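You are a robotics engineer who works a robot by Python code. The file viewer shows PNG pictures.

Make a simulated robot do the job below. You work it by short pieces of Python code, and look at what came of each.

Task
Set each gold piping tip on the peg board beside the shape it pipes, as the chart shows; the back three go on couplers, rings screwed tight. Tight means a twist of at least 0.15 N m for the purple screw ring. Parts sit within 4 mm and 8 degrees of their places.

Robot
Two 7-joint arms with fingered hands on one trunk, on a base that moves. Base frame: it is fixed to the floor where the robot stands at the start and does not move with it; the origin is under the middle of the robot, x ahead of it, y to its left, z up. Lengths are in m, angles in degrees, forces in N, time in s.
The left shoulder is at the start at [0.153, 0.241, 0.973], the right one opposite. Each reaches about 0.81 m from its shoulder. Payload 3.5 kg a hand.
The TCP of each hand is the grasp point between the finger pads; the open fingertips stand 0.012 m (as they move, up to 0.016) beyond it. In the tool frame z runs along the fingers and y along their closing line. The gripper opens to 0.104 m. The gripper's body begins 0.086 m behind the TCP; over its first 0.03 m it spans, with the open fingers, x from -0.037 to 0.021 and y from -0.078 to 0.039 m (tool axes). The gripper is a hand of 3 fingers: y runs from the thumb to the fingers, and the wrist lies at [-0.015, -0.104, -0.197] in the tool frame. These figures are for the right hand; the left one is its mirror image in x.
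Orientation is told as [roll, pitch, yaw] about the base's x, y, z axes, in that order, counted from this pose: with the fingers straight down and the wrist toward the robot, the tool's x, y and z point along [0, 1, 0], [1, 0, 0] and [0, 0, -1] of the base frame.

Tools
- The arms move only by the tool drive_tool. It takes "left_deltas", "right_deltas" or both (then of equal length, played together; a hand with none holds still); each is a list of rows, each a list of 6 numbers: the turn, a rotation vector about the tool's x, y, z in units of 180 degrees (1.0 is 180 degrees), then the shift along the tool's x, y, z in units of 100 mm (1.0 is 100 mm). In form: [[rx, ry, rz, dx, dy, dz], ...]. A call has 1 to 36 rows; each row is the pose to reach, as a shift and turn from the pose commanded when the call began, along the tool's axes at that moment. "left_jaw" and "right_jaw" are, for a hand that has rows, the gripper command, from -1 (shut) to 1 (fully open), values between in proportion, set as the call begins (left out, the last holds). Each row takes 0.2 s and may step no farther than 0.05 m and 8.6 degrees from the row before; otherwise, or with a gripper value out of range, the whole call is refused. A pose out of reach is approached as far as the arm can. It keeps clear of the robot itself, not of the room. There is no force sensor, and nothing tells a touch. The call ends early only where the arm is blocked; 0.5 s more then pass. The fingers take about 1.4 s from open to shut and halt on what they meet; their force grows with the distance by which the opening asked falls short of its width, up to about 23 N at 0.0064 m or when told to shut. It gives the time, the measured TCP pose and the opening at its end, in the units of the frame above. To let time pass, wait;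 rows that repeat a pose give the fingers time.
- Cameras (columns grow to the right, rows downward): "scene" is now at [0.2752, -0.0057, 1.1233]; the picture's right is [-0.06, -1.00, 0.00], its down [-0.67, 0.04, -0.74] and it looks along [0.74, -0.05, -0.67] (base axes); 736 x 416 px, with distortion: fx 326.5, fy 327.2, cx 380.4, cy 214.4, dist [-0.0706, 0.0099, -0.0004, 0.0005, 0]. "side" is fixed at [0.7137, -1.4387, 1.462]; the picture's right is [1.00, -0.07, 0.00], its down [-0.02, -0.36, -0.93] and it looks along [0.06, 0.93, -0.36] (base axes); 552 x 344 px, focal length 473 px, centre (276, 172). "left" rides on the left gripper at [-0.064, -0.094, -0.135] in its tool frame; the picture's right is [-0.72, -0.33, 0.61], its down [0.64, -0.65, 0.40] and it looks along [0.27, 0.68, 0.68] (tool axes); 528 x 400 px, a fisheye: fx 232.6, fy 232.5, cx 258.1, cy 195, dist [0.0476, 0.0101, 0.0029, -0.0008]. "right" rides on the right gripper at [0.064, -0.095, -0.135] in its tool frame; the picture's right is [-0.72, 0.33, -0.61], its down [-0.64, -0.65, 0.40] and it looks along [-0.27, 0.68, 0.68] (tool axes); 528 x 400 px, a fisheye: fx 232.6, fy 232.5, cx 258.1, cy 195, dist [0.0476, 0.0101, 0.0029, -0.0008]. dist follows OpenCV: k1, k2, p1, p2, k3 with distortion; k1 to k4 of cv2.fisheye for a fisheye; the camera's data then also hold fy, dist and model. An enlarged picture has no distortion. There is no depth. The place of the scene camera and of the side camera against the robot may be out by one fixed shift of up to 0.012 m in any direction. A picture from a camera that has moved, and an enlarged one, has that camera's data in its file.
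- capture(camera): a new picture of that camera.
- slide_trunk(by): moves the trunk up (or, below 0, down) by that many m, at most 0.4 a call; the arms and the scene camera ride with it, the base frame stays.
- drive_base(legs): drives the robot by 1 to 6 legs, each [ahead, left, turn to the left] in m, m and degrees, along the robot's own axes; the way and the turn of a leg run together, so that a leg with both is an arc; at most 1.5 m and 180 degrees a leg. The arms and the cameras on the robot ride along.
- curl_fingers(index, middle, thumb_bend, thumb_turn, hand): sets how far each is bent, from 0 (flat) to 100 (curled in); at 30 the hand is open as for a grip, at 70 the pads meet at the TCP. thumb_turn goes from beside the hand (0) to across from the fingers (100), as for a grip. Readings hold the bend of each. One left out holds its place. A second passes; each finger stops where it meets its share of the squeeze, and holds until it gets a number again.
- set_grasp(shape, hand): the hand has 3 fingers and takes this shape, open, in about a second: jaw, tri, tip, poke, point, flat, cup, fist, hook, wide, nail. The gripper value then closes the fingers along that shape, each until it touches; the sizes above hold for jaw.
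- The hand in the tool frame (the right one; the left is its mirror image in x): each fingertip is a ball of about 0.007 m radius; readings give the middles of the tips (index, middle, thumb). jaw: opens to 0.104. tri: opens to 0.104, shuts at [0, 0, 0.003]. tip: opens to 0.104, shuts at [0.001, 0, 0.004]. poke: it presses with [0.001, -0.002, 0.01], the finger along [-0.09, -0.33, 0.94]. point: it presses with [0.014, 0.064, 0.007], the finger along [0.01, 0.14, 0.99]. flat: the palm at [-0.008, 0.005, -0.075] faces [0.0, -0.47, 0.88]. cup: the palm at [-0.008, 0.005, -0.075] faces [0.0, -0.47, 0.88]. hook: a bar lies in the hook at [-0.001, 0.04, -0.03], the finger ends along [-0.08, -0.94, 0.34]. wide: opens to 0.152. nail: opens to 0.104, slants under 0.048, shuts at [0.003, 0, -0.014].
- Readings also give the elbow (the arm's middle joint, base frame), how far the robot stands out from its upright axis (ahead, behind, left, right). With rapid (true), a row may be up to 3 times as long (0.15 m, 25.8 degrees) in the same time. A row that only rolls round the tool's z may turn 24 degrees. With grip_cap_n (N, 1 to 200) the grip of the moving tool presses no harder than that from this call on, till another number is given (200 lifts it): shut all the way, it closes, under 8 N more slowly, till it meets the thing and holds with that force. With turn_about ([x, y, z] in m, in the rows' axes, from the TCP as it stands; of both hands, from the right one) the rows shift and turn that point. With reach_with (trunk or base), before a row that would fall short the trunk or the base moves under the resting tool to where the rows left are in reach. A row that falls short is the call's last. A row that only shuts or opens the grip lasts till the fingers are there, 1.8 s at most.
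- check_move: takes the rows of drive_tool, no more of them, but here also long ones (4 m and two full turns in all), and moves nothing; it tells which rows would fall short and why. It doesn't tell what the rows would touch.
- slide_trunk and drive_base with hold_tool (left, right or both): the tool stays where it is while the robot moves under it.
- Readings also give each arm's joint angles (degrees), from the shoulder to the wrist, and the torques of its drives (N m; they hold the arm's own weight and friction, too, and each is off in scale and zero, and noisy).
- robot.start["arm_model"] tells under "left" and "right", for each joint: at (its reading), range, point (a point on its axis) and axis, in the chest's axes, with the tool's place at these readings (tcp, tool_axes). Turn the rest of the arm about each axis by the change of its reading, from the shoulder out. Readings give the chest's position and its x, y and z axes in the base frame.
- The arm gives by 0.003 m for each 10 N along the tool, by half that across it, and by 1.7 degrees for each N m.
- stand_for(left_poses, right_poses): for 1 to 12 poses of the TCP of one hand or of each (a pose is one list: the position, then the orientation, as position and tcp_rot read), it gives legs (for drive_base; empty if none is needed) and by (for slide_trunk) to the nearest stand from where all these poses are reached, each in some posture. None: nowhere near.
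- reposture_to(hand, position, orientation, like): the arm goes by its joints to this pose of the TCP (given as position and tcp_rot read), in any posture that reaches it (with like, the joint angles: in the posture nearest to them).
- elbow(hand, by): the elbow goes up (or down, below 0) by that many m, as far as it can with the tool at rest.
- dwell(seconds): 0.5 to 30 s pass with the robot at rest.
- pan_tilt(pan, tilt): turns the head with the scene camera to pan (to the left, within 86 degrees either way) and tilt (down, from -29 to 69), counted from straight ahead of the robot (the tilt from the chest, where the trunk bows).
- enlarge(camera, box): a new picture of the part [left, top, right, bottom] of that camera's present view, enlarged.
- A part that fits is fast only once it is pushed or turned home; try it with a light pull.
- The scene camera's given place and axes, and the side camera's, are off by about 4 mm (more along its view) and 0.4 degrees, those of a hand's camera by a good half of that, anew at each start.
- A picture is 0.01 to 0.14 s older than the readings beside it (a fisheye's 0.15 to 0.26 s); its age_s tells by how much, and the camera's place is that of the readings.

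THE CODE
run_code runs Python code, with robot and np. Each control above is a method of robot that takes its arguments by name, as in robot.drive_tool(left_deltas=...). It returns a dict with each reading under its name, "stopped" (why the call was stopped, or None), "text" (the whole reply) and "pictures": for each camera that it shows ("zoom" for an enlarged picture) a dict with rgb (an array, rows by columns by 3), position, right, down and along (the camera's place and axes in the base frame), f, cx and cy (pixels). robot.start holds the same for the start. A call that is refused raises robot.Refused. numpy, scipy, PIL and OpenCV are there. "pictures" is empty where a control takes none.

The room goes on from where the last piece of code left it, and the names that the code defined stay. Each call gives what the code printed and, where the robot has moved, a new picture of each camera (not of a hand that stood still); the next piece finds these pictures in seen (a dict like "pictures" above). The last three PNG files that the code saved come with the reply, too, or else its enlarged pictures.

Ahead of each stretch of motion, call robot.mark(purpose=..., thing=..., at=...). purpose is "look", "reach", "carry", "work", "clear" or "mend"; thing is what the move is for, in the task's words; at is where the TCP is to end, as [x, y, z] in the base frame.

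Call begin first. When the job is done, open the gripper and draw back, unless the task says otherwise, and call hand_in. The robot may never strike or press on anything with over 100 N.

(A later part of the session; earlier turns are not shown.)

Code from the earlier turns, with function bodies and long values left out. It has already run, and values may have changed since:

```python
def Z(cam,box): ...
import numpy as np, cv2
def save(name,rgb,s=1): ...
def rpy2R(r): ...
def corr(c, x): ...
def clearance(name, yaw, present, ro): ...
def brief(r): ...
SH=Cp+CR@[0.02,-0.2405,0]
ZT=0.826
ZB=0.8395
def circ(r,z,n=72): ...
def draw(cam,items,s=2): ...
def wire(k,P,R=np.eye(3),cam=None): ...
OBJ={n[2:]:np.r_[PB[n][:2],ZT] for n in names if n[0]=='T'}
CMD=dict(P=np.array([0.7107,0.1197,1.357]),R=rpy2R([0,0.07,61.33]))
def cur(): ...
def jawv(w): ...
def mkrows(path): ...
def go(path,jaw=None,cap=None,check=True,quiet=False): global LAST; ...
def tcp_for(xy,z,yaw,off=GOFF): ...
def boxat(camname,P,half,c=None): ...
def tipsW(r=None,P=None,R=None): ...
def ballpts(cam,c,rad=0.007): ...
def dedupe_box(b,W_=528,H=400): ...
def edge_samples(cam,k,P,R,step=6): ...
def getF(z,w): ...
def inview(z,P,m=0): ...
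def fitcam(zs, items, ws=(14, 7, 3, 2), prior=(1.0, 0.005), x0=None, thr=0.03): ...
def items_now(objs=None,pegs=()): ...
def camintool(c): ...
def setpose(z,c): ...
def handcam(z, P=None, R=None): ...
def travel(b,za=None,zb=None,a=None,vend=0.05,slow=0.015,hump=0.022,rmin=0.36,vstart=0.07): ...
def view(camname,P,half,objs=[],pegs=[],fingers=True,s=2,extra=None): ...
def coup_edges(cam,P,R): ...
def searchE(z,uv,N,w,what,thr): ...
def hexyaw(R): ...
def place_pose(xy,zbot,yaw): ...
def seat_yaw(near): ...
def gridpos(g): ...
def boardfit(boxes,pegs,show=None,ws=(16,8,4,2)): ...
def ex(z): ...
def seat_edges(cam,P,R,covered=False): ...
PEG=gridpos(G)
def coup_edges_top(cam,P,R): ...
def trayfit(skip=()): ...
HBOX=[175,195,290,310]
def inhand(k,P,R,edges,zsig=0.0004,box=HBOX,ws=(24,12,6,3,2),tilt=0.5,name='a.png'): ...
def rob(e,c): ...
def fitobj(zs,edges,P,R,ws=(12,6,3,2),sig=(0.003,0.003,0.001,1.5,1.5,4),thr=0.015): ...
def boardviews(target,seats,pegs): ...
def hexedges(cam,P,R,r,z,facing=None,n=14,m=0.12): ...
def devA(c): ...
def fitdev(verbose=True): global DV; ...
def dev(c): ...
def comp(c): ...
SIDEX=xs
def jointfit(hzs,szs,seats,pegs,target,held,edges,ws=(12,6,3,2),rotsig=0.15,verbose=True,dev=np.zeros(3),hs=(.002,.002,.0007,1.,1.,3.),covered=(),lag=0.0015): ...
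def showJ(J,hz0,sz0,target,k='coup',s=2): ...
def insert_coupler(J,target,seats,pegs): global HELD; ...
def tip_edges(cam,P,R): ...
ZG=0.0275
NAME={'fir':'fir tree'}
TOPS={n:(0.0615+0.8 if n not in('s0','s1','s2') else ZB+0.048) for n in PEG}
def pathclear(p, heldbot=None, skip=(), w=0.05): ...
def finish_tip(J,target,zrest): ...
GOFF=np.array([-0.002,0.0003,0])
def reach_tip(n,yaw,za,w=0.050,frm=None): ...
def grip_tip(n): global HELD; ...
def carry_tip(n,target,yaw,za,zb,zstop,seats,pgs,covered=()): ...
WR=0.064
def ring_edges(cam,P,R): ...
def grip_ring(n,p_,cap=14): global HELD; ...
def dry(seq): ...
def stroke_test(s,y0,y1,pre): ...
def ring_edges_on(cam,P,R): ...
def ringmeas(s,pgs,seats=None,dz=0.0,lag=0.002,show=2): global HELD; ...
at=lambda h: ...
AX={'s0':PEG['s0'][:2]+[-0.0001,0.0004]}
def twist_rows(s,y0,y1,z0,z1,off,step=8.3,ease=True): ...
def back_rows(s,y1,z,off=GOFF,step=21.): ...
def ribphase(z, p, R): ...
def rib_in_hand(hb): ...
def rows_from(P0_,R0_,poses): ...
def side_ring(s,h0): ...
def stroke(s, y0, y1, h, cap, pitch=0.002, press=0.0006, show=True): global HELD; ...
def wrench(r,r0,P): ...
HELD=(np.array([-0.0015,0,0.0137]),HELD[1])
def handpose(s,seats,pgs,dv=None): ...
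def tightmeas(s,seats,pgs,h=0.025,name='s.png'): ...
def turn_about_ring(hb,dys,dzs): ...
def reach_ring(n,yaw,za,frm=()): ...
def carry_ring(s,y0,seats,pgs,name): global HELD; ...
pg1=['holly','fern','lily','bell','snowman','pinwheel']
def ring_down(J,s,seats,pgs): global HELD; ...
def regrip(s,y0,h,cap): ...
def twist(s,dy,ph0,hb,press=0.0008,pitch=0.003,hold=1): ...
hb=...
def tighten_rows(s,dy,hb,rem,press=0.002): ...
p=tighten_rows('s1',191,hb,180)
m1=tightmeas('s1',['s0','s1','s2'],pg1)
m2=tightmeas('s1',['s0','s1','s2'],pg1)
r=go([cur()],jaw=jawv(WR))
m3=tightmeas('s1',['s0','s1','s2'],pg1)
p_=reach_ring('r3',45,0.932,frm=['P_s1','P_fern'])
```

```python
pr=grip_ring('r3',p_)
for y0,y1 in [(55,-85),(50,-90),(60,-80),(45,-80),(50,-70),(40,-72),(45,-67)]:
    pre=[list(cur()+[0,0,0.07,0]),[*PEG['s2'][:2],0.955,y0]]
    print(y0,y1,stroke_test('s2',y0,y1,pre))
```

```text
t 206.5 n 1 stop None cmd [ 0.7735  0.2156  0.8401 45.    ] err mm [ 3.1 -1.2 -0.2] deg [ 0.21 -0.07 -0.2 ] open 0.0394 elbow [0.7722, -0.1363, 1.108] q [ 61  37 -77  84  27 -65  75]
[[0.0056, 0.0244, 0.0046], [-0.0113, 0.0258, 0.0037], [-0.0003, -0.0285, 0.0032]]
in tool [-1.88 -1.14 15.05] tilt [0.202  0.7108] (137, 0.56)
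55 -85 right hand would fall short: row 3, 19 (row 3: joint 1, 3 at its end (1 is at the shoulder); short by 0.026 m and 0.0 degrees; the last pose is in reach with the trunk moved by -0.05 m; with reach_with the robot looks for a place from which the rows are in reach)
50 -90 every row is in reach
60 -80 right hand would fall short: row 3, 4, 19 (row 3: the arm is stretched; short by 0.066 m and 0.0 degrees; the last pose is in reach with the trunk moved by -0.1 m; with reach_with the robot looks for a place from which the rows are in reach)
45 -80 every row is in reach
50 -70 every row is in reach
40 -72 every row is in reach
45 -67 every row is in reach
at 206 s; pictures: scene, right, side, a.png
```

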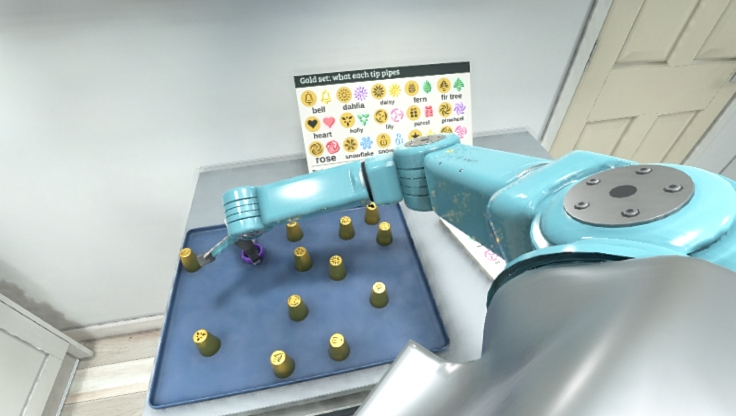

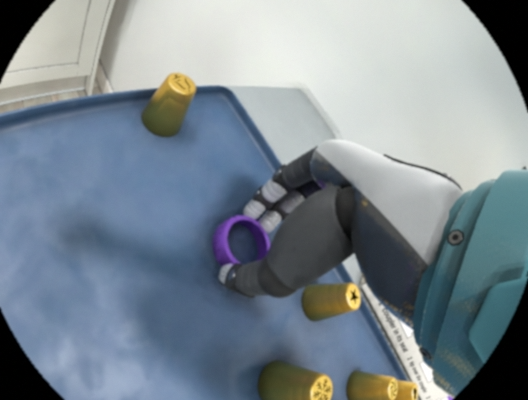

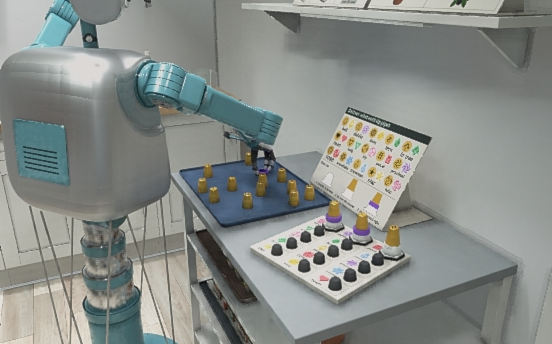

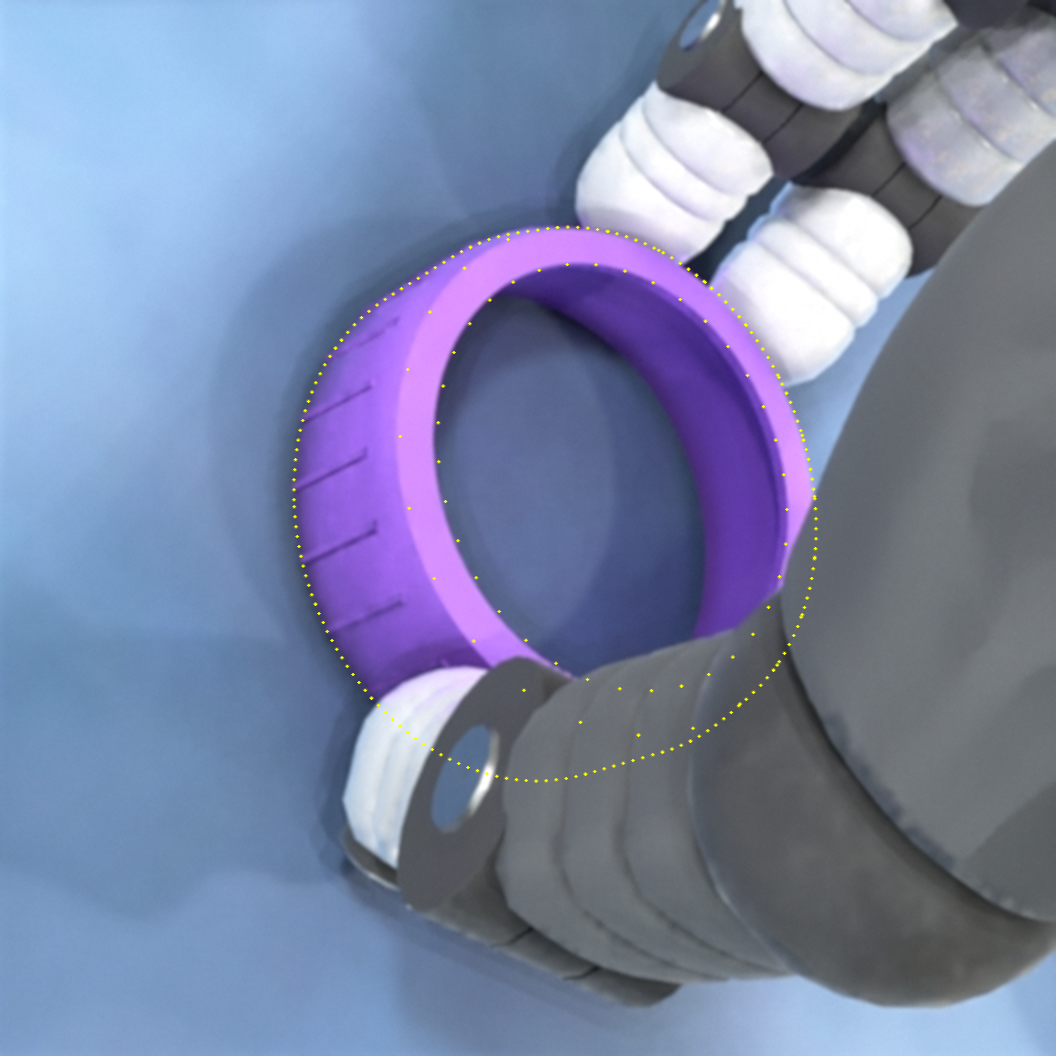

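```python
pg2=['fern','bell','snowman','pinwheel','snowflake']
J=carry_ring('s2',38,['s1','s2'],pg2,'parcel')
```

```text
clear (np.float64(12.5), 'P_s0') 25
t 211.9 n 25 stop None cmd [ 1.0803 -0.4123  0.8941 38.    ] err mm [ 2.2 -0.8 -0.6] deg [-0.25  0.32  0.  ] open 0.0373 elbow [0.754, -0.4408, 1.1875] q [ 124  109 -140   42  136  -45  -62]
hand true-cmd mm [-2.01  2.63 -0.89] deg [-0.02  0.04 -0.16] lag -4.07 n 695 med 0.22
held - target mm [ 0.83 -0.18 38.84] yaw 15.55 tilt [ 0.42 -0.13]
dev model [-1.4975  2.1367  0.4813  0.    ]
held [-3.2641 -0.4806 14.8454]
at 212 s; pictures: scene, right, side, a.png, b.png
```

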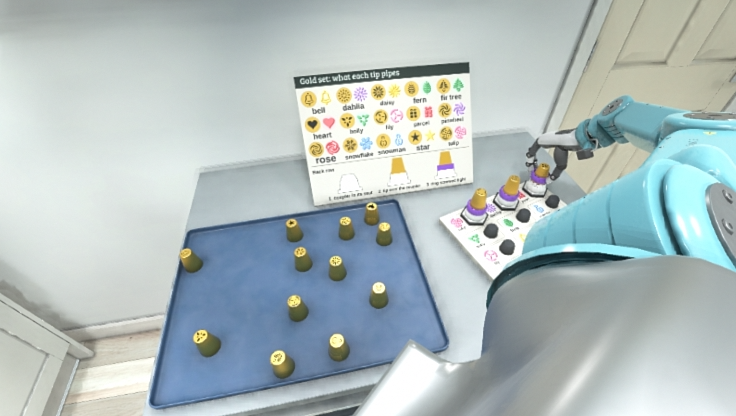

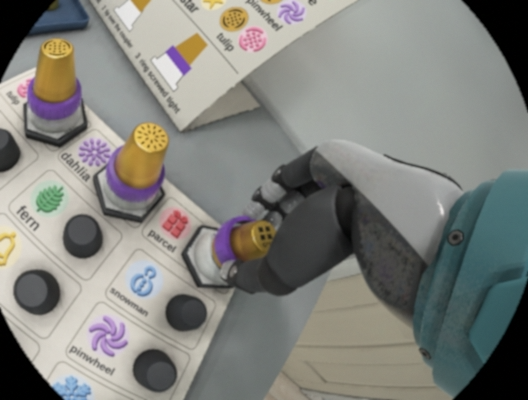

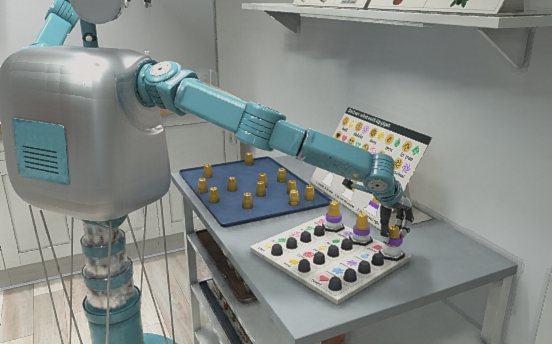

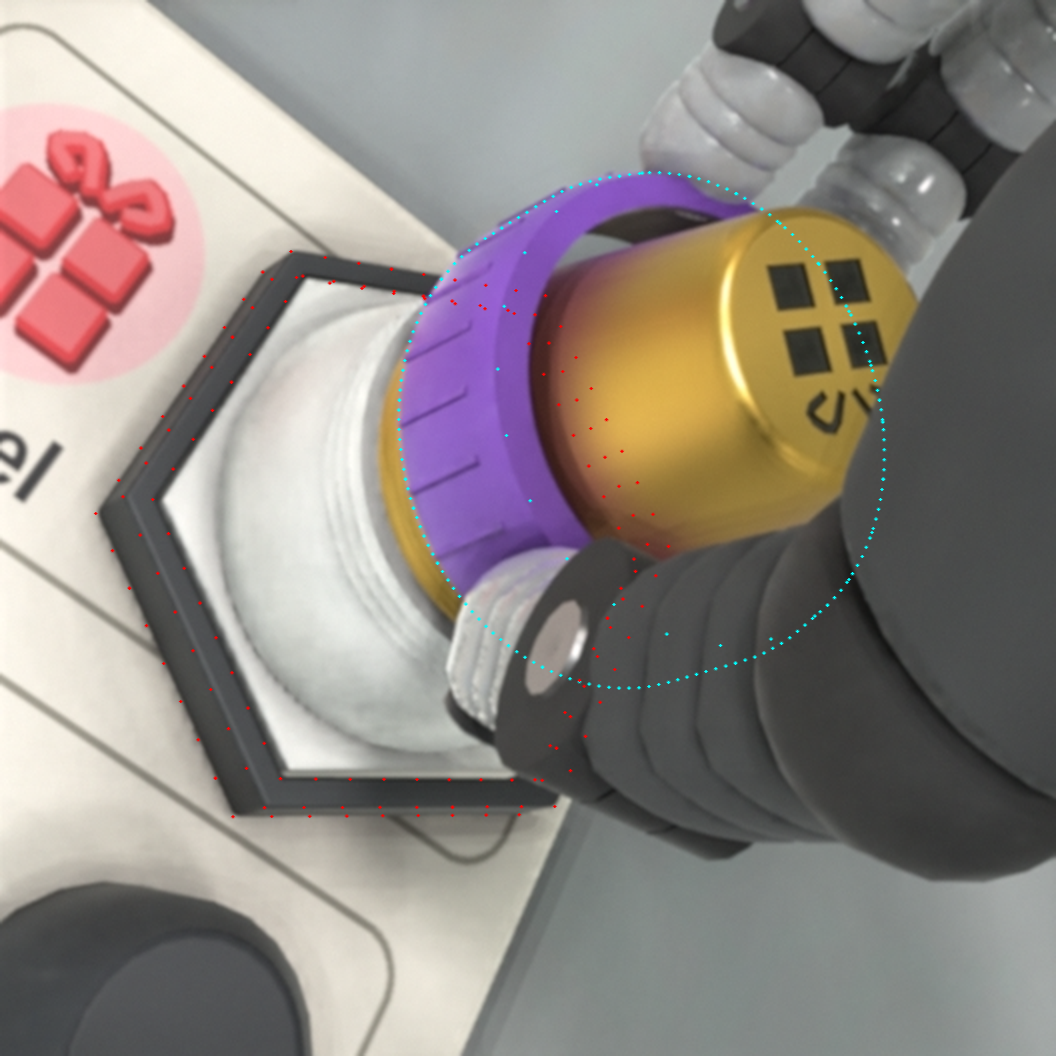

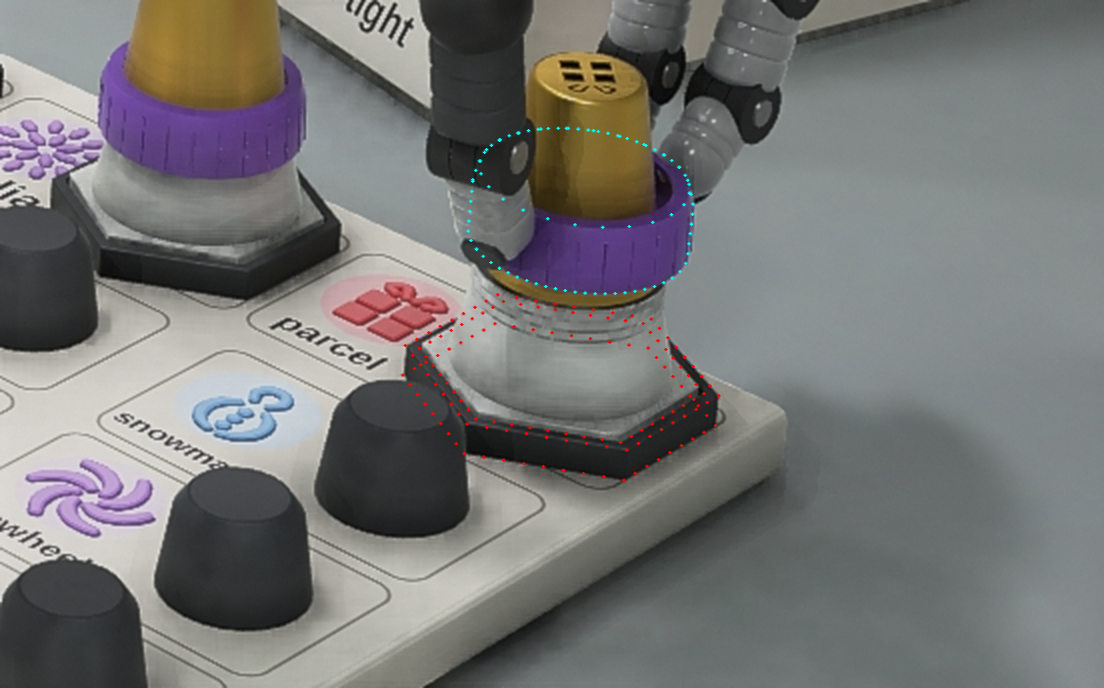

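```python
J=ring_down(J,'s2',['s1','s2'],pg2)
AX['s2']=PEG['s2'][:2].copy(); TURN=0
if (J['p']-PEG['s2'])[2]<0.0303:
    ph0=rib_in_hand(HELD[0])[0]
    robot.mark(purpose='work',thing='purple screw ring on the parcel coupler',at=list(map(float,cur()[:3])))
    sl=twist('s2',112,ph0,HELD[0],press=0.0); TURN+=112
    if abs(sl)<2:
        hn,ph0,hb=regrip('s2',38,0.0295-0.003*TURN/360,12)
        if abs(hn-(0.0295-0.003*TURN/360))<0.0005:
            sl=twist('s2',112,ph0,hb); TURN+=112
print(TURN)
```

```text
t 213.2 n 6 stop None cmd [ 1.0795 -0.4121  0.8832 38.    ] err mm [ 1.5 -0.7  1.6] deg [-0.2  0.1  0. ] open 0.0373 elbow [0.7484, -0.4418, 1.1736] q [ 130  111 -139   41  128  -47  -61]
hand true-cmd mm [-2.59  2.07  0.98] deg [-0.02  0.05 -0.15] lag -0.13 n 706 med 0.22
held - target mm [-0.57 -0.66 30.09] yaw 15.71 tilt [ 0.2  -0.41]
in tool [-3.34 -0.53 14.62]
t 216.7 n 16 stop None cmd [  1.0835  -0.4142   0.8823 -74.    ] err mm [ 2.  -1.1  1.3] deg [-0.48 -0.14 -0.2 ] open 0.0359 elbow [0.8056, -0.3648, 1.2206] q [ 60  88 -97  52  76 -65 112]
slip mod 15 0.7 0.52 in tool [-4.1 -0.2 14.8] tq [2.14, 7.12, 1.34, -1.85, -0.1, -0.56, -0.09]
t 220.7 n 7 stop None cmd [ 1.0797 -0.4134  0.882  38.    ] err mm [ 2.  -1.9  0. ] deg [0.02 0.14 0.2 ] open 0.061 elbow [0.7544, -0.4401, 1.1775] q [ 128  110 -142   40  135  -46  -64]
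height (side) 28.53 rib 12.5 0.53 in tool [-2.7 -0.2 13.1]
t 225.8 n 16 stop None cmd [  1.0828  -0.414    0.8802 -74.    ] err mm [ 3.2 -2.  -0.1] deg [0.16 0.15 0.  ] open 0.0379 elbow [0.805, -0.3664, 1.219] q [ 59  88 -96  52  77 -64 112]
slip mod 15 0.0 0.39 in tool [-3.   0.  12.8] tq [3.13, 8.76, 2.29, -2.6, -0.82, -0.48, 0.07]
224
at 226 s; pictures: scene, right, side, a.png, b.png, s.png
```

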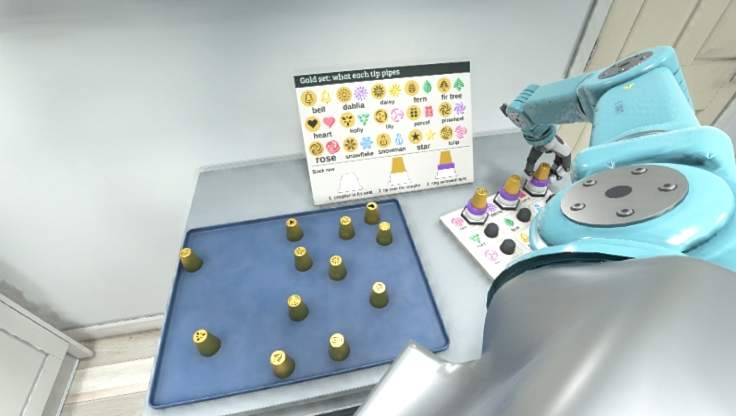

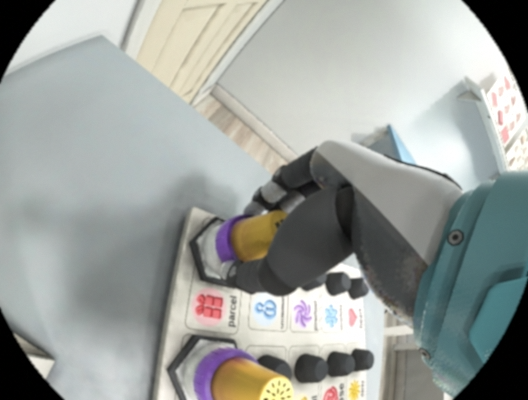

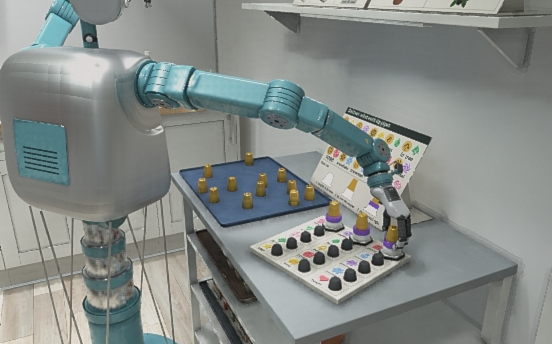

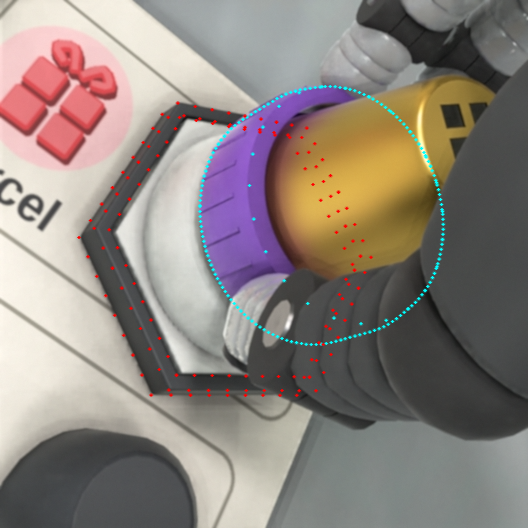

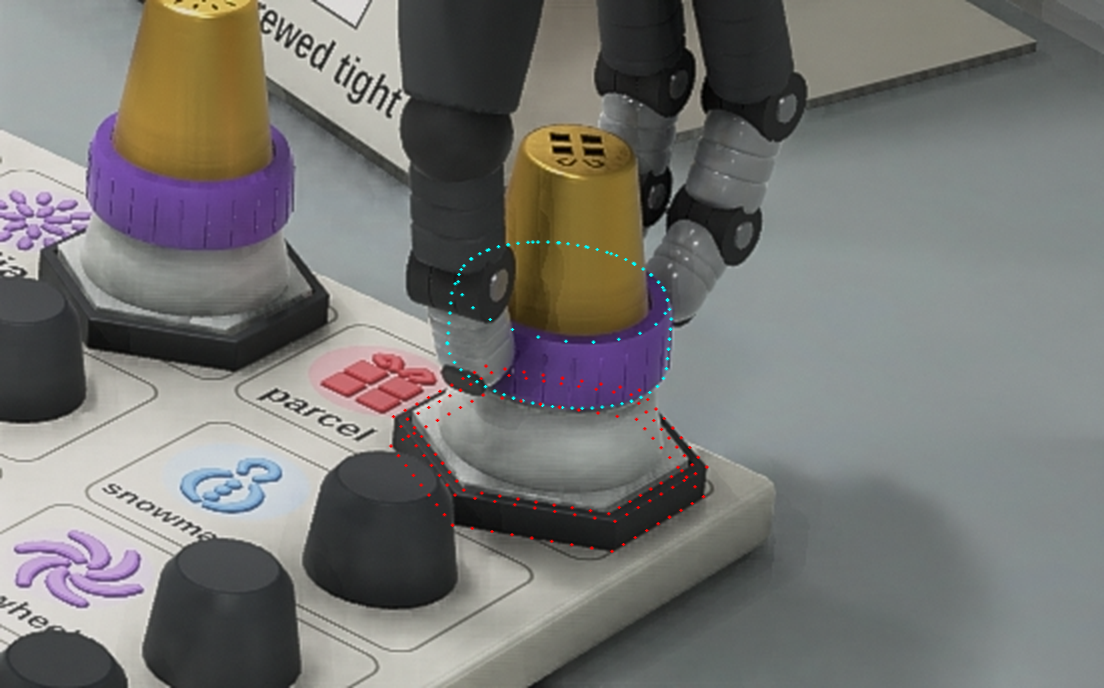

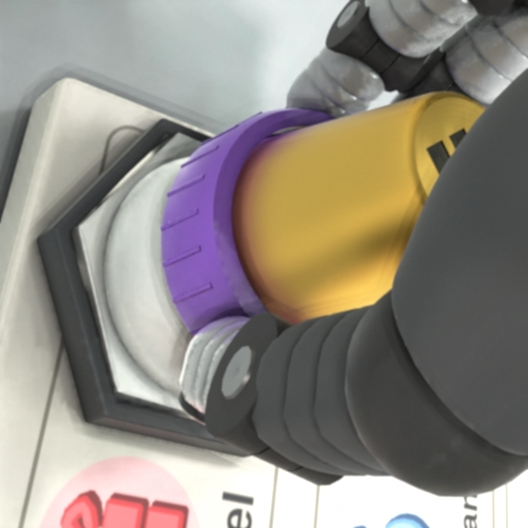

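```python
for k in range(2):
    hn,ph0,hb=regrip('s2',38,0.0295-0.003*TURN/360,12)
    assert abs(hn-(0.0295-0.003*TURN/360))<0.0005
    sl=twist('s2',114,ph0,hb); TURN+=114
    assert abs(sl)<2.5
hn,ph0,hb=regrip('s2',38,0.0295-0.003*TURN/360,18); print(TURN,'left by height',(hn-0.025)/0.003*360)
m0=tightmeas('s2',['s1','s2'],pg2,h=hn)
```

```text
t 229.8 n 7 stop None cmd [ 1.0797 -0.4134  0.881  38.    ] err mm [ 1.6 -1.1  0.8] deg [ 0.2 -0.1 -0.1] open 0.0578 elbow [0.7482, -0.4389, 1.1755] q [ 132  111 -142   40  131  -46  -63]
height (side) 27.85 rib 5.6 0.57 in tool [-2.2 -0.1 13.8]
t 234.6 n 16 stop None cmd [  1.0824  -0.4142   0.8793 -76.    ] err mm [ 2.1 -1.3  1.2] deg [ 0.07  0.12 -0.2 ] open 0.0389 elbow [0.8074, -0.3562, 1.2154] q [  67   86 -106   50   79  -65  113]
slip mod 15 0.8 0.53 in tool [-2.4  0.9 13.8] tq [2.41, 6.99, 1.74, -3.11, -0.57, -0.48, 0.04]
t 238.5 n 7 stop None cmd [ 1.0797 -0.4134  0.8801 38.    ] err mm [ 1.1 -1.7  0.6] deg [ 0.06 -0.08  0.  ] open 0.0577 elbow [0.752, -0.4388, 1.175] q [ 130  110 -143   40  134  -46  -64]
height (side) 26.92 rib 12.3 0.51 in tool [-2.3  0.1 14. ]
t 243.5 n 16 stop None cmd [  1.0824  -0.4139   0.8783 -76.    ] err mm [ 2.2 -0.3  1.2] deg [-0.02 -0.32 -0.1 ] open 0.0378 elbow [0.8089, -0.3587, 1.2188] q [  64   86 -103   50   79  -64  114]
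slip mod 15 3.1 0.4 in tool [-3.   0.9 14.1] tq [2.69, 6.57, 2.05, -2.2, -0.1, -0.51, -0.02]
Traceback (most recent call last):
  File "code79", line 6, in <module>
    assert abs(sl)<2.5
           ^^^^^^^^^^^
AssertionError
at 244 s; pictures: scene, side, b.png, s.png
```

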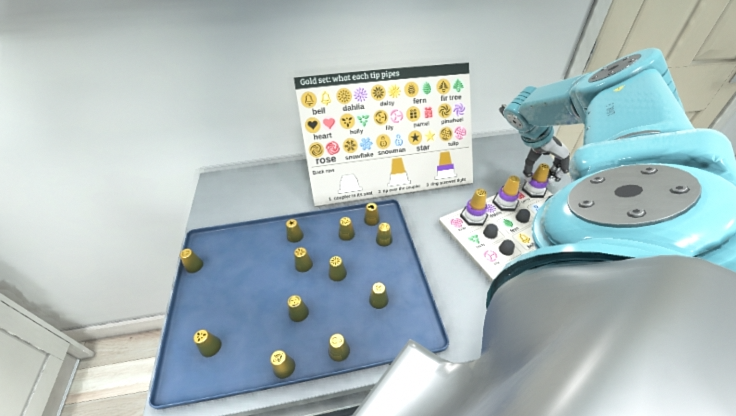

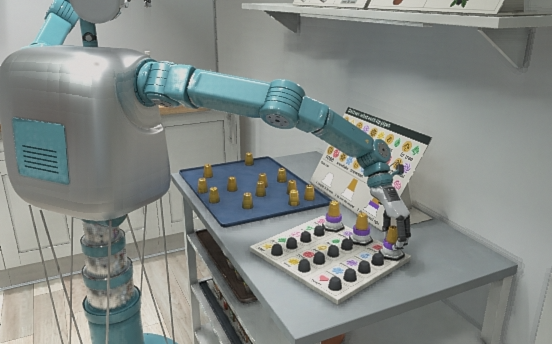

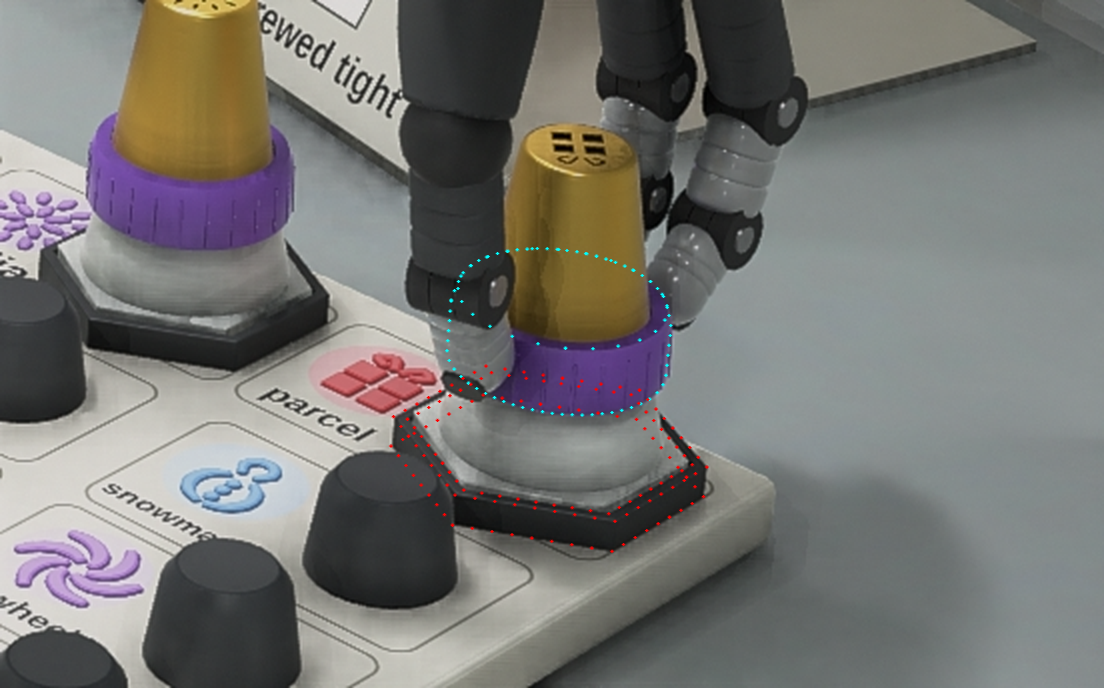

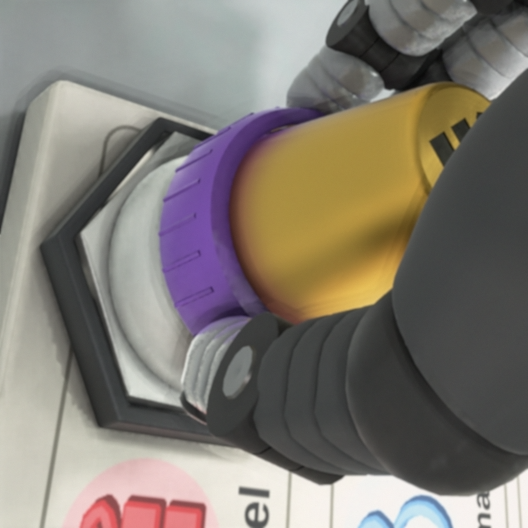

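```python
hn,ph0,hb=regrip('s2',38,0.0295-0.003*TURN/360,18); print(TURN,'left by height',(hn-0.025)/0.003*360)
m0=tightmeas('s2',['s1','s2'],pg2,h=hn)
print('finished stacks',side_ring('s0',0.025)[0],side_ring('s1',0.025)[0])
print(dry(tighten_rows('s2',122,hb,95)))
```

```text
t 247.6 n 7 stop None cmd [ 1.0797 -0.4134  0.8791 38.    ] err mm [2.3 0.7 0.5] deg [0.  0.  0.2] open 0.0583 elbow [0.7533, -0.4349, 1.1724] q [ 135  111 -144   38  130  -47  -64]
height (side) 25.93 rib 5.7 0.51 in tool [-3.2  0.3 13.6]
452 left by height 111.98393271215662
hand dev mm [-1.93  3.19 -0.49] deg [-0.19  0.   -0.08] (753, 0.24) | ring mm [ 0.7 -0.3 25.9] tilt [0.2 0.3] rib(world) 13.4 0.51 | read yaw err 0.1 tq [0.11, -10.33, 2.98, -0.22, 0.38, 0.31, -0.09]
finished stacks 0.024931771851398832 0.025120887955271343
every row is in reach
at 249 s; pictures: scene, right, side, b.png
```

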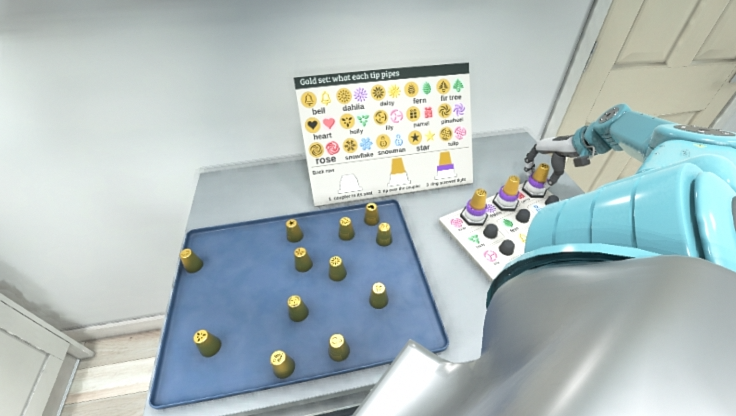

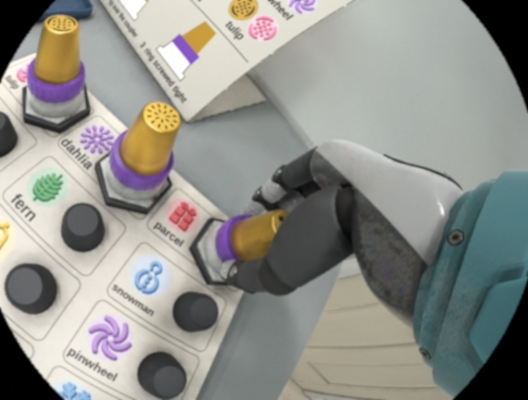

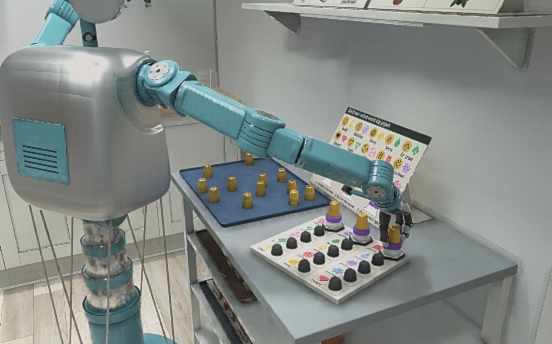

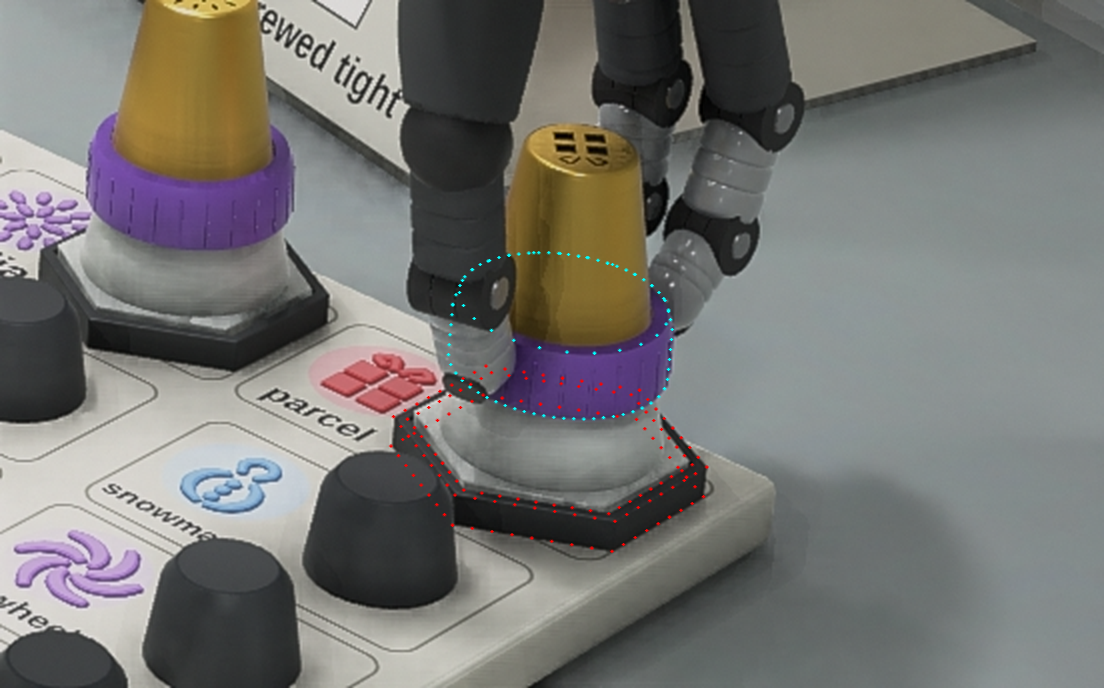

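```python
p=tighten_rows('s2',109,hb,93); r=go(p+[p[-1]]*3)
m1=tightmeas('s2',['s1','s2'],pg2); save('a.png',m1['z']['rgb'],2)
```

```text
t 253.2 n 18 stop None cmd [  1.0831  -0.4133   0.8764 -71.    ] err mm [ 3.5 -1.3  2.6] deg [-0.41 -0.04  0.8 ] open 0.0361 elbow [0.8041, -0.3628, 1.2238] q [ 59  88 -98  54  75 -62 111]
hand dev mm [0.73 2.29 1.14] deg [-0.13  0.11  0.72] (164, 0.24) | ring mm [-0.4 -0.7 24.9] tilt [0.4 0. ] rib(world) 7.0 0.54 | read yaw err 0.8 tq [2.43, 8.1, 1.79, -0.84, 0.68, -1.13, 0.29]
at 253 s; pictures: scene, right, side, a.png
```

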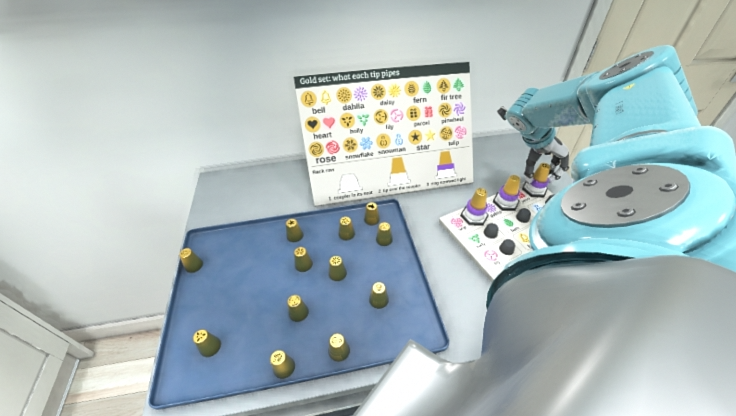

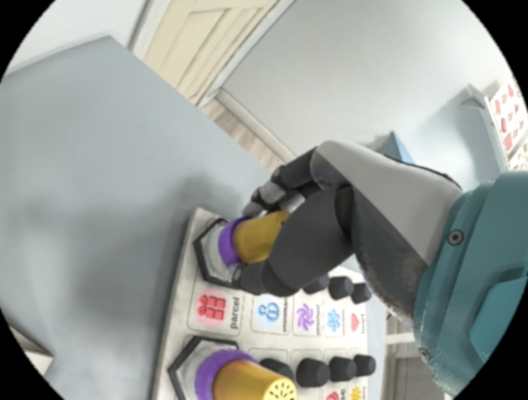

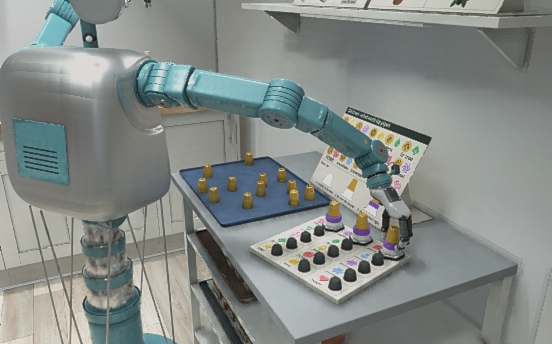

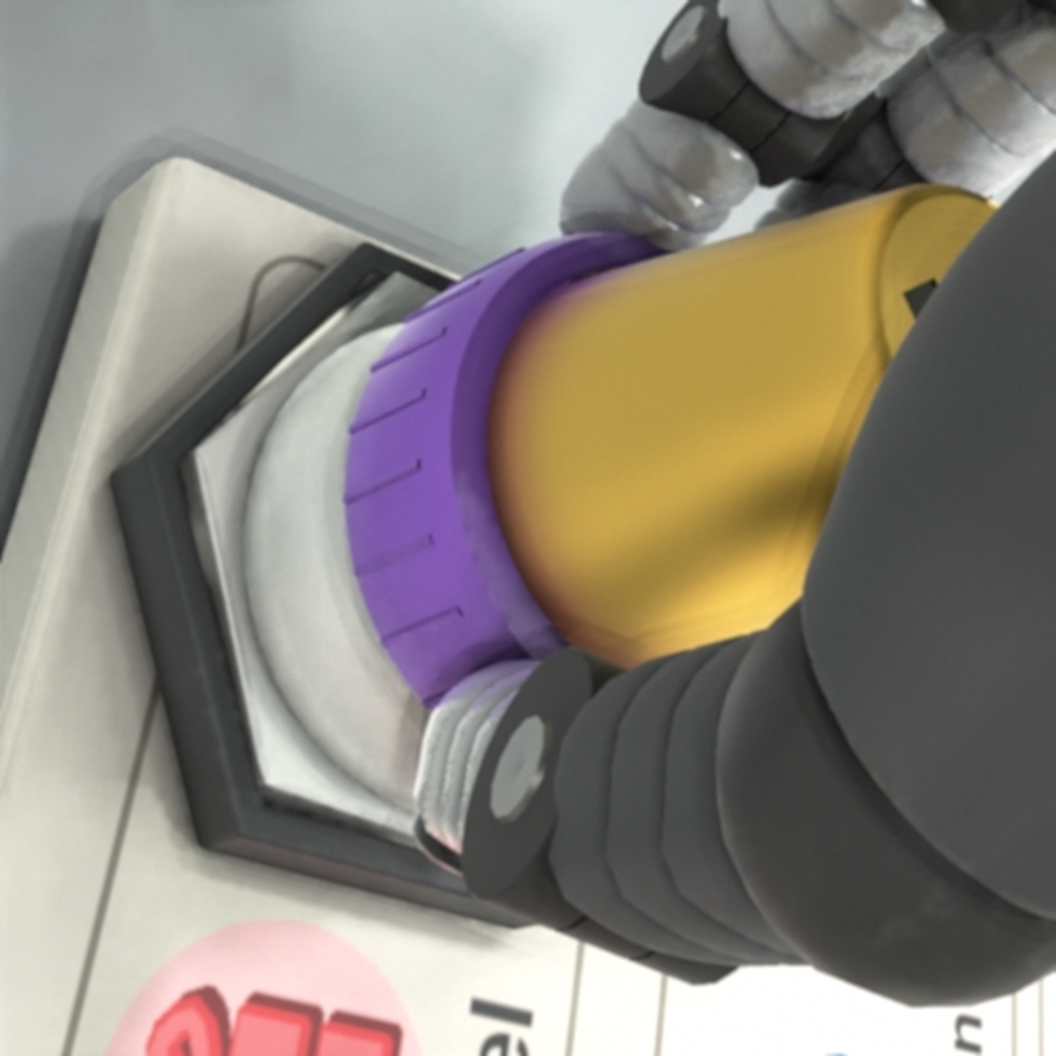

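```python
order=['snowman','fern','holly','pinwheel','bell','lily','snowflake','rose','fir','heart','daisy','star']
def wristd(xy,z,yaw):
    w=np.r_[xy,z]+rpy2R([0,0,yaw])@[-0.015,-0.104,-0.197]; return np.linalg.norm(w-SH)
present=list(order); ys=np.arange(0,151,10); print('        ',ys)
for n in order:
    print('%9s'%n,np.array([min(99,round(1000*clearance(n,y,present,0.031))) for y in ys]),'\n   wrist ',np.array([round(100*wristd(OBJ[n][:2],0.92,y)) for y in ys]),'max at grasp',np.round([wristd(OBJ[n][:2],0.853,y) for y in (20,40,60,80)],2))
    present.remove(n)
for n in order: print(n,[round(wristd(PEG[n][:2],0.93,y),3) for y in (-10,-25,-40,-55,-70)])
```

```text
[  0  10  20  30  40  50  60  70  80  90 100 110 120 130 140 150]
  snowman [52 52 46 42 40 39 40 39 33 29 26 26 27 26 27 30] 
   wrist  [25 23 22 21 20 19 19 19 19 20 22 23 24 26 28 29] max at grasp [0.26 0.25 0.24 0.24]
     fern [57 50 44 39 36 34 34 34 34 35 39 44 51 58 64 69] 
   wrist  [22 21 21 20 20 21 21 23 24 25 27 29 30 32 33 34] max at grasp [0.25 0.25 0.26 0.28]
    holly [99 99 99 98 91 85 80 76 73 73 74 76 80 86 92 98] 
   wrist  [46 44 43 41 40 39 38 37 37 38 39 40 41 42 44 46] max at grasp [0.45 0.42 0.41 0.4 ]
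 pinwheel [13 20 27 32 38 34 28 23 19 18 18 14  8  4  3  4] 
   wrist  [38 37 36 36 36 37 37 39 40 42 43 45 47 49 50 52] max at grasp [0.39 0.39 0.4  0.43]
     bell [99 99 99 99 99 99 99 99 99 99 99 99 99 99 99 99] 
   wrist  [58 57 55 54 53 52 52 52 53 53 55 56 57 59 61 63] max at grasp [0.57 0.55 0.54 0.55]
     lily [33 32 34 37 41 45 50 56 63 69 64 57 51 46 42 37] 
   wrist  [33 32 30 29 28 28 28 28 29 30 31 32 34 36 37 39] max at grasp [0.34 0.32 0.31 0.32]
snowflake [20 16 15 16 15 15 15 11  8  8 10 15 21 27 34 41] 
   wrist  [38 37 36 35 34 34 35 35 36 38 39 41 43 44 46 48] max at grasp [0.39 0.37 0.38 0.39]
     rose [ 6  1 -2 -2 -2 -2  0  5 11 18 24 30 35 41 40 35] 
   wrist  [32 31 31 31 32 33 34 35 37 39 41 42 44 45 47 48] max at grasp [0.35 0.35 0.37 0.4 ]
      fir [99 99 99 99 99 99 99 99 99 99 99 99 99 99 99 99] 
   wrist  [33 31 30 28 27 26 25 25 25 25 26 27 28 30 32 33] max at grasp [0.33 0.31 0.29 0.29]
    heart [97 99 99 99 99 99 99 99 99 99 99 99 99 99 97 95] 
   wrist  [38 38 37 38 38 39 40 41 43 45 47 48 50 52 53 54] max at grasp [0.4  0.41 0.43 0.46]
    daisy [91 85 80 77 75 75 76 75 76 79 83 89 95 99 99 99] 
   wrist  [31 30 29 29 28 29 29 30 31 33 34 36 38 39 41 43] max at grasp [0.33 0.32 0.33 0.35]
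     star [99 99 99 99 99 99 99 99 99 99 99 99 99 99 99 99] 
   wrist  [45 44 43 42 42 42 42 43 44 46 47 49 51 52 54 56] max at grasp [0.45 0.44 0.45 0.47]
snowman [np.float64(0.464), np.float64(0.457), np.float64(0.459), np.float64(0.468), np.float64(0.485)]
fern [np.float64(0.381), np.float64(0.378), np.float64(0.383), np.float64(0.396), np.float64(0.416)]
holly [np.float64(0.309), np.float64(0.31), np.float64(0.321), np.float64(0.338), np.float64(0.361)]
pinwheel [np.float64(0.444), np.float64(0.435), np.float64(0.433), np.float64(0.441), np.float64(0.456)]
bell [np.float64(0.357), np.float64(0.351), np.float64(0.353), np.float64(0.363), np.float64(0.381)]
lily [np.float64(0.278), np.float64(0.276), np.float64(0.284), np.float64(0.299), np.float64(0.32)]
snowflake [np.float64(0.43), np.float64(0.418), np.float64(0.413), np.float64(0.418), np.float64(0.43)]
rose [np.float64(0.339), np.float64(0.329), np.float64(0.328), np.float64(0.335), np.float64(0.35)]
fir [np.float64(0.255), np.float64(0.249), np.float64(0.252), np.float64(0.263), np.float64(0.282)]
heart [np.float64(0.422), np.float64(0.406), np.float64(0.399), np.float64(0.4), np.float64(0.409)]
daisy [np.float64(0.329), np.float64(0.315), np.float64(0.309), np.float64(0.312), np.float64(0.324)]
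star [np.float64(0.24), np.float64(0.229), np.float64(0.227), np.float64(0.234), np.float64(0.249)]
at 253 s; pictures: none, as the robot has not moved
```

```python
def pathclear(p,heldbot=None,skip=(),w=0.050,margin=0.010):
    p=np.vstack([cur(),p]); D=np.vstack([np.linspace(p[i],p[i+1],6) for i in range(len(p)-1)]); worst=(9,None)
    obs=[(n,OBJ[n][:2],ZT+.0445,.0186) for n in OBJ]+[('P_'+n,PEG[n][:2],TOPS[n],0.0186 if n[1] not in '012' else 0.023) for n in PEG]
    for c in D:
        vert=min(np.linalg.norm(c[:2]-p[0][:2]),np.linalg.norm(c[:2]-p[-1][:2]))<0.003
        R=rpy2R([0,0,c[3]]); parts=[(c[:2]+(R@[x,y,0])[:2],0.008,c[2]-0.012) for x,y in((.006,w/2+.007),(-.011,w/2+.007),(0,-w/2-.007))]
        if heldbot: parts.append((c[:2]+(R@[-.002,0,0])[:2],0.0186,c[2]-heldbot))
        for n,xy,top,rad in obs:
            if vert and n in skip: continue
            for q,rr,zb in parts:
                if np.linalg.norm(q-xy)<rr+rad+(0.001 if vert else margin) and zb-top<worst[0]: worst=(zb-top,n)
    return round(worst[0]*1000,1),worst[1]
def autopath(tgt,za,zb,heldbot,skip,w,vend):
    best=None
    for tot in np.arange(0,0.09,0.005):
        for da in np.arange(0,tot+1e-6,0.005):
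            p=travel(tgt,za=za+da,zb=zb+tot-da,hump=0.014,vend=vend); cl=pathclear(p,heldbot,skip,w)
            if cl[0]>=9: print('za,zb',round(za+da,3),round(zb+tot-da,3),'clear',cl,'rows',len(p)); return p
            best=cl
    raise RuntimeError(str(best))
def reach_tip(n,yaw,za,frm=()):
    g=comp(tcp_for(OBJ[n],ZT+ZG,yaw,GOFF))
    p=autopath(g,za,0.889,None,[n]+list(frm),0.05,0.05)
    robot.mark(purpose='reach',thing=NAME.get(n,n)+' tip',at=list(map(float,g[:3])))
    r=go(p)
    z=handcam(Z('right',HBOX),P=CMD['P']+dev(g)[:3])
    p_,R_,x,q,M=fitobj([z],tip_edges,OBJ[n]+[0,0,-0.003],np.eye(3),ws=(24,14,8,6,4,2),sig=(.002,.002,.003,.1,.1,.1))
    print('before closing: off mm',np.round(x[:3]*1000,1),q); IM['pre']=draw(z,[(wire('tip',p_,R_,z),(255,0,0))],1)
    assert np.linalg.norm(x[:2])<0.005 and q[0]>25
IM={}; PLACED=[]
def place_tip(n,yaw):
    tgt=comp(place_pose(PEG[n],ZB+0.0003,yaw))
    p=autopath(tgt,0.875,0.900,HELD[0][2],['P_'+n],0.026,0.035)
    robot.mark(purpose='carry',thing=NAME.get(n,n)+' tip onto its peg',at=list(map(float,tgt[:3])))
    r=go(p); print('open',r['right_opening'])
    free=[m for m in PEG if m not in PLACED and m not in('s0','s1','s2') and m!=n]
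    pgs=sorted(free,key=lambda m:np.linalg.norm(PEG[m]-PEG[n]))[:5]; seats=['s0','s1','s2']
    hzs,szs=boardviews(n,seats,pgs)
    J=jointfit(hzs,szs,seats,pgs,n,HELD,tip_edges,ws=(24,14,10,6,3,2),dev=dev(cur())[:3]+[0,0,.003],covered=seats,hs=(.002,.002,.0005,1.5,1.5,.1),lag=0.004)
    ims=[]
    for z,xx,dz in ((hzs[0],J['x'][:6],-J['x'][12]),(szs[0],SIDEX,0)):
        c=corr(z,xx); ims.append(draw(c,[(wire('tip',J['p']+[0,0,dz],J['R'],c),(0,255,255)),(circ(.0186,0,40)+PEG[n],(255,0,0))],1))
    pad=np.zeros((528,552,3),np.uint8); pad[:344]=ims[1]
    save('p_%d.png'%(len(PLACED)%3),np.hstack([IM['pre'],ims[0],pad]))
    TOPS[n]=ZB+0.0445; PLACED.append(n); return J
def release(n,w=0.050):
    robot.mark(purpose='clear',thing=n,at=list(map(float,cur()[:3]+[0,0,0.035])))
    return go([cur()],jaw=jawv(w),quiet=True)
r=release('purple screw ring on the parcel coupler',0.056)
m3=tightmeas('s2',['s1','s2'],pg2); print('spring-back',m1['rot']-m3['rot'],wrench(m1['r'],m3['r'],np.r_[AX['s2'],0.874]))
assert (m1['rot']-m3['rot'])[2]>0.5
reach_tip('snowman',130,0.934,['P_s2','P_snowman'])
grip_tip('snowman')
J=place_tip('snowman',-35)
```

```text
hand dev mm [-0.91  2.59  0.7 ] deg [-0.11  0.17  0.04] (153, 0.24) | ring mm [-0.3 -0.6 24.9] tilt [ 0.9 -0.3] rib(world) 7.5 0.56 | read yaw err 0.3 tq [3.16, 8.67, 2.29, -2.55, -0.53, -0.25, -0.04]
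spring-back [-0.0193 -0.0659  0.6822] (array([-5.42,  1.37, -1.39,  0.07, -0.1 , -0.59]), array([1.22, 0.85, 1.53, 0.16, 0.19, 0.11]))
za,zb 0.934 0.889 clear (np.float64(9.1), 'P_s2') rows 33
t 261.7 n 33 stop None cmd [  0.6072  -0.0194   0.8537 130.    ] err mm [ 2.5 -2.6  0.1] deg [-0.13  0.15  0.1 ] open 0.0559 elbow [0.8129, -0.3093, 1.1706] q [ 53  74 -90 130  59 -31  -9]
before closing: off mm [-0.1  0.7 -2.1] (107, 0.37)
shift mm [ 2.68 -1.54  0.01] deg [-0.11  0.22  0.13] (66, 0.33) in tool mm [-3.06 -2.6  27.49]
open 0.0233 [[0.0059, 0.0167, 0.0045], [-0.0119, 0.0172, 0.0044], [0.0002, -0.0233, 0.0032]]
hand true-cmd mm [-0.03 -1.59  0.6 ] deg [-0.12 -0.33 -0.24] 238 0.55 1
za,zb 0.895 0.96 clear (np.float64(9.2), 'P_s0') rows 32
t 270.5 n 32 stop None cmd [  1.0381  -0.4491   0.8668 -35.    ] err mm [ 2.5 -2.1  1.8] deg [-0.08  0.06  0.3 ] open 0.0199 elbow [0.7491, -0.4511, 1.2576] q [  76  109 -120   80   53  -37  101]
open 0.0199
hand true-cmd mm [-0.88  2.45  0.35] deg [-0.07  0.09  0.12] lag -1.36 n 567 med 0.19
held - target mm [-0.32 -0.2  -0.05] yaw -22.32 tilt [-0.3  -1.36]
at 271 s; pictures: scene, right, side, s.png, p_0.png
```

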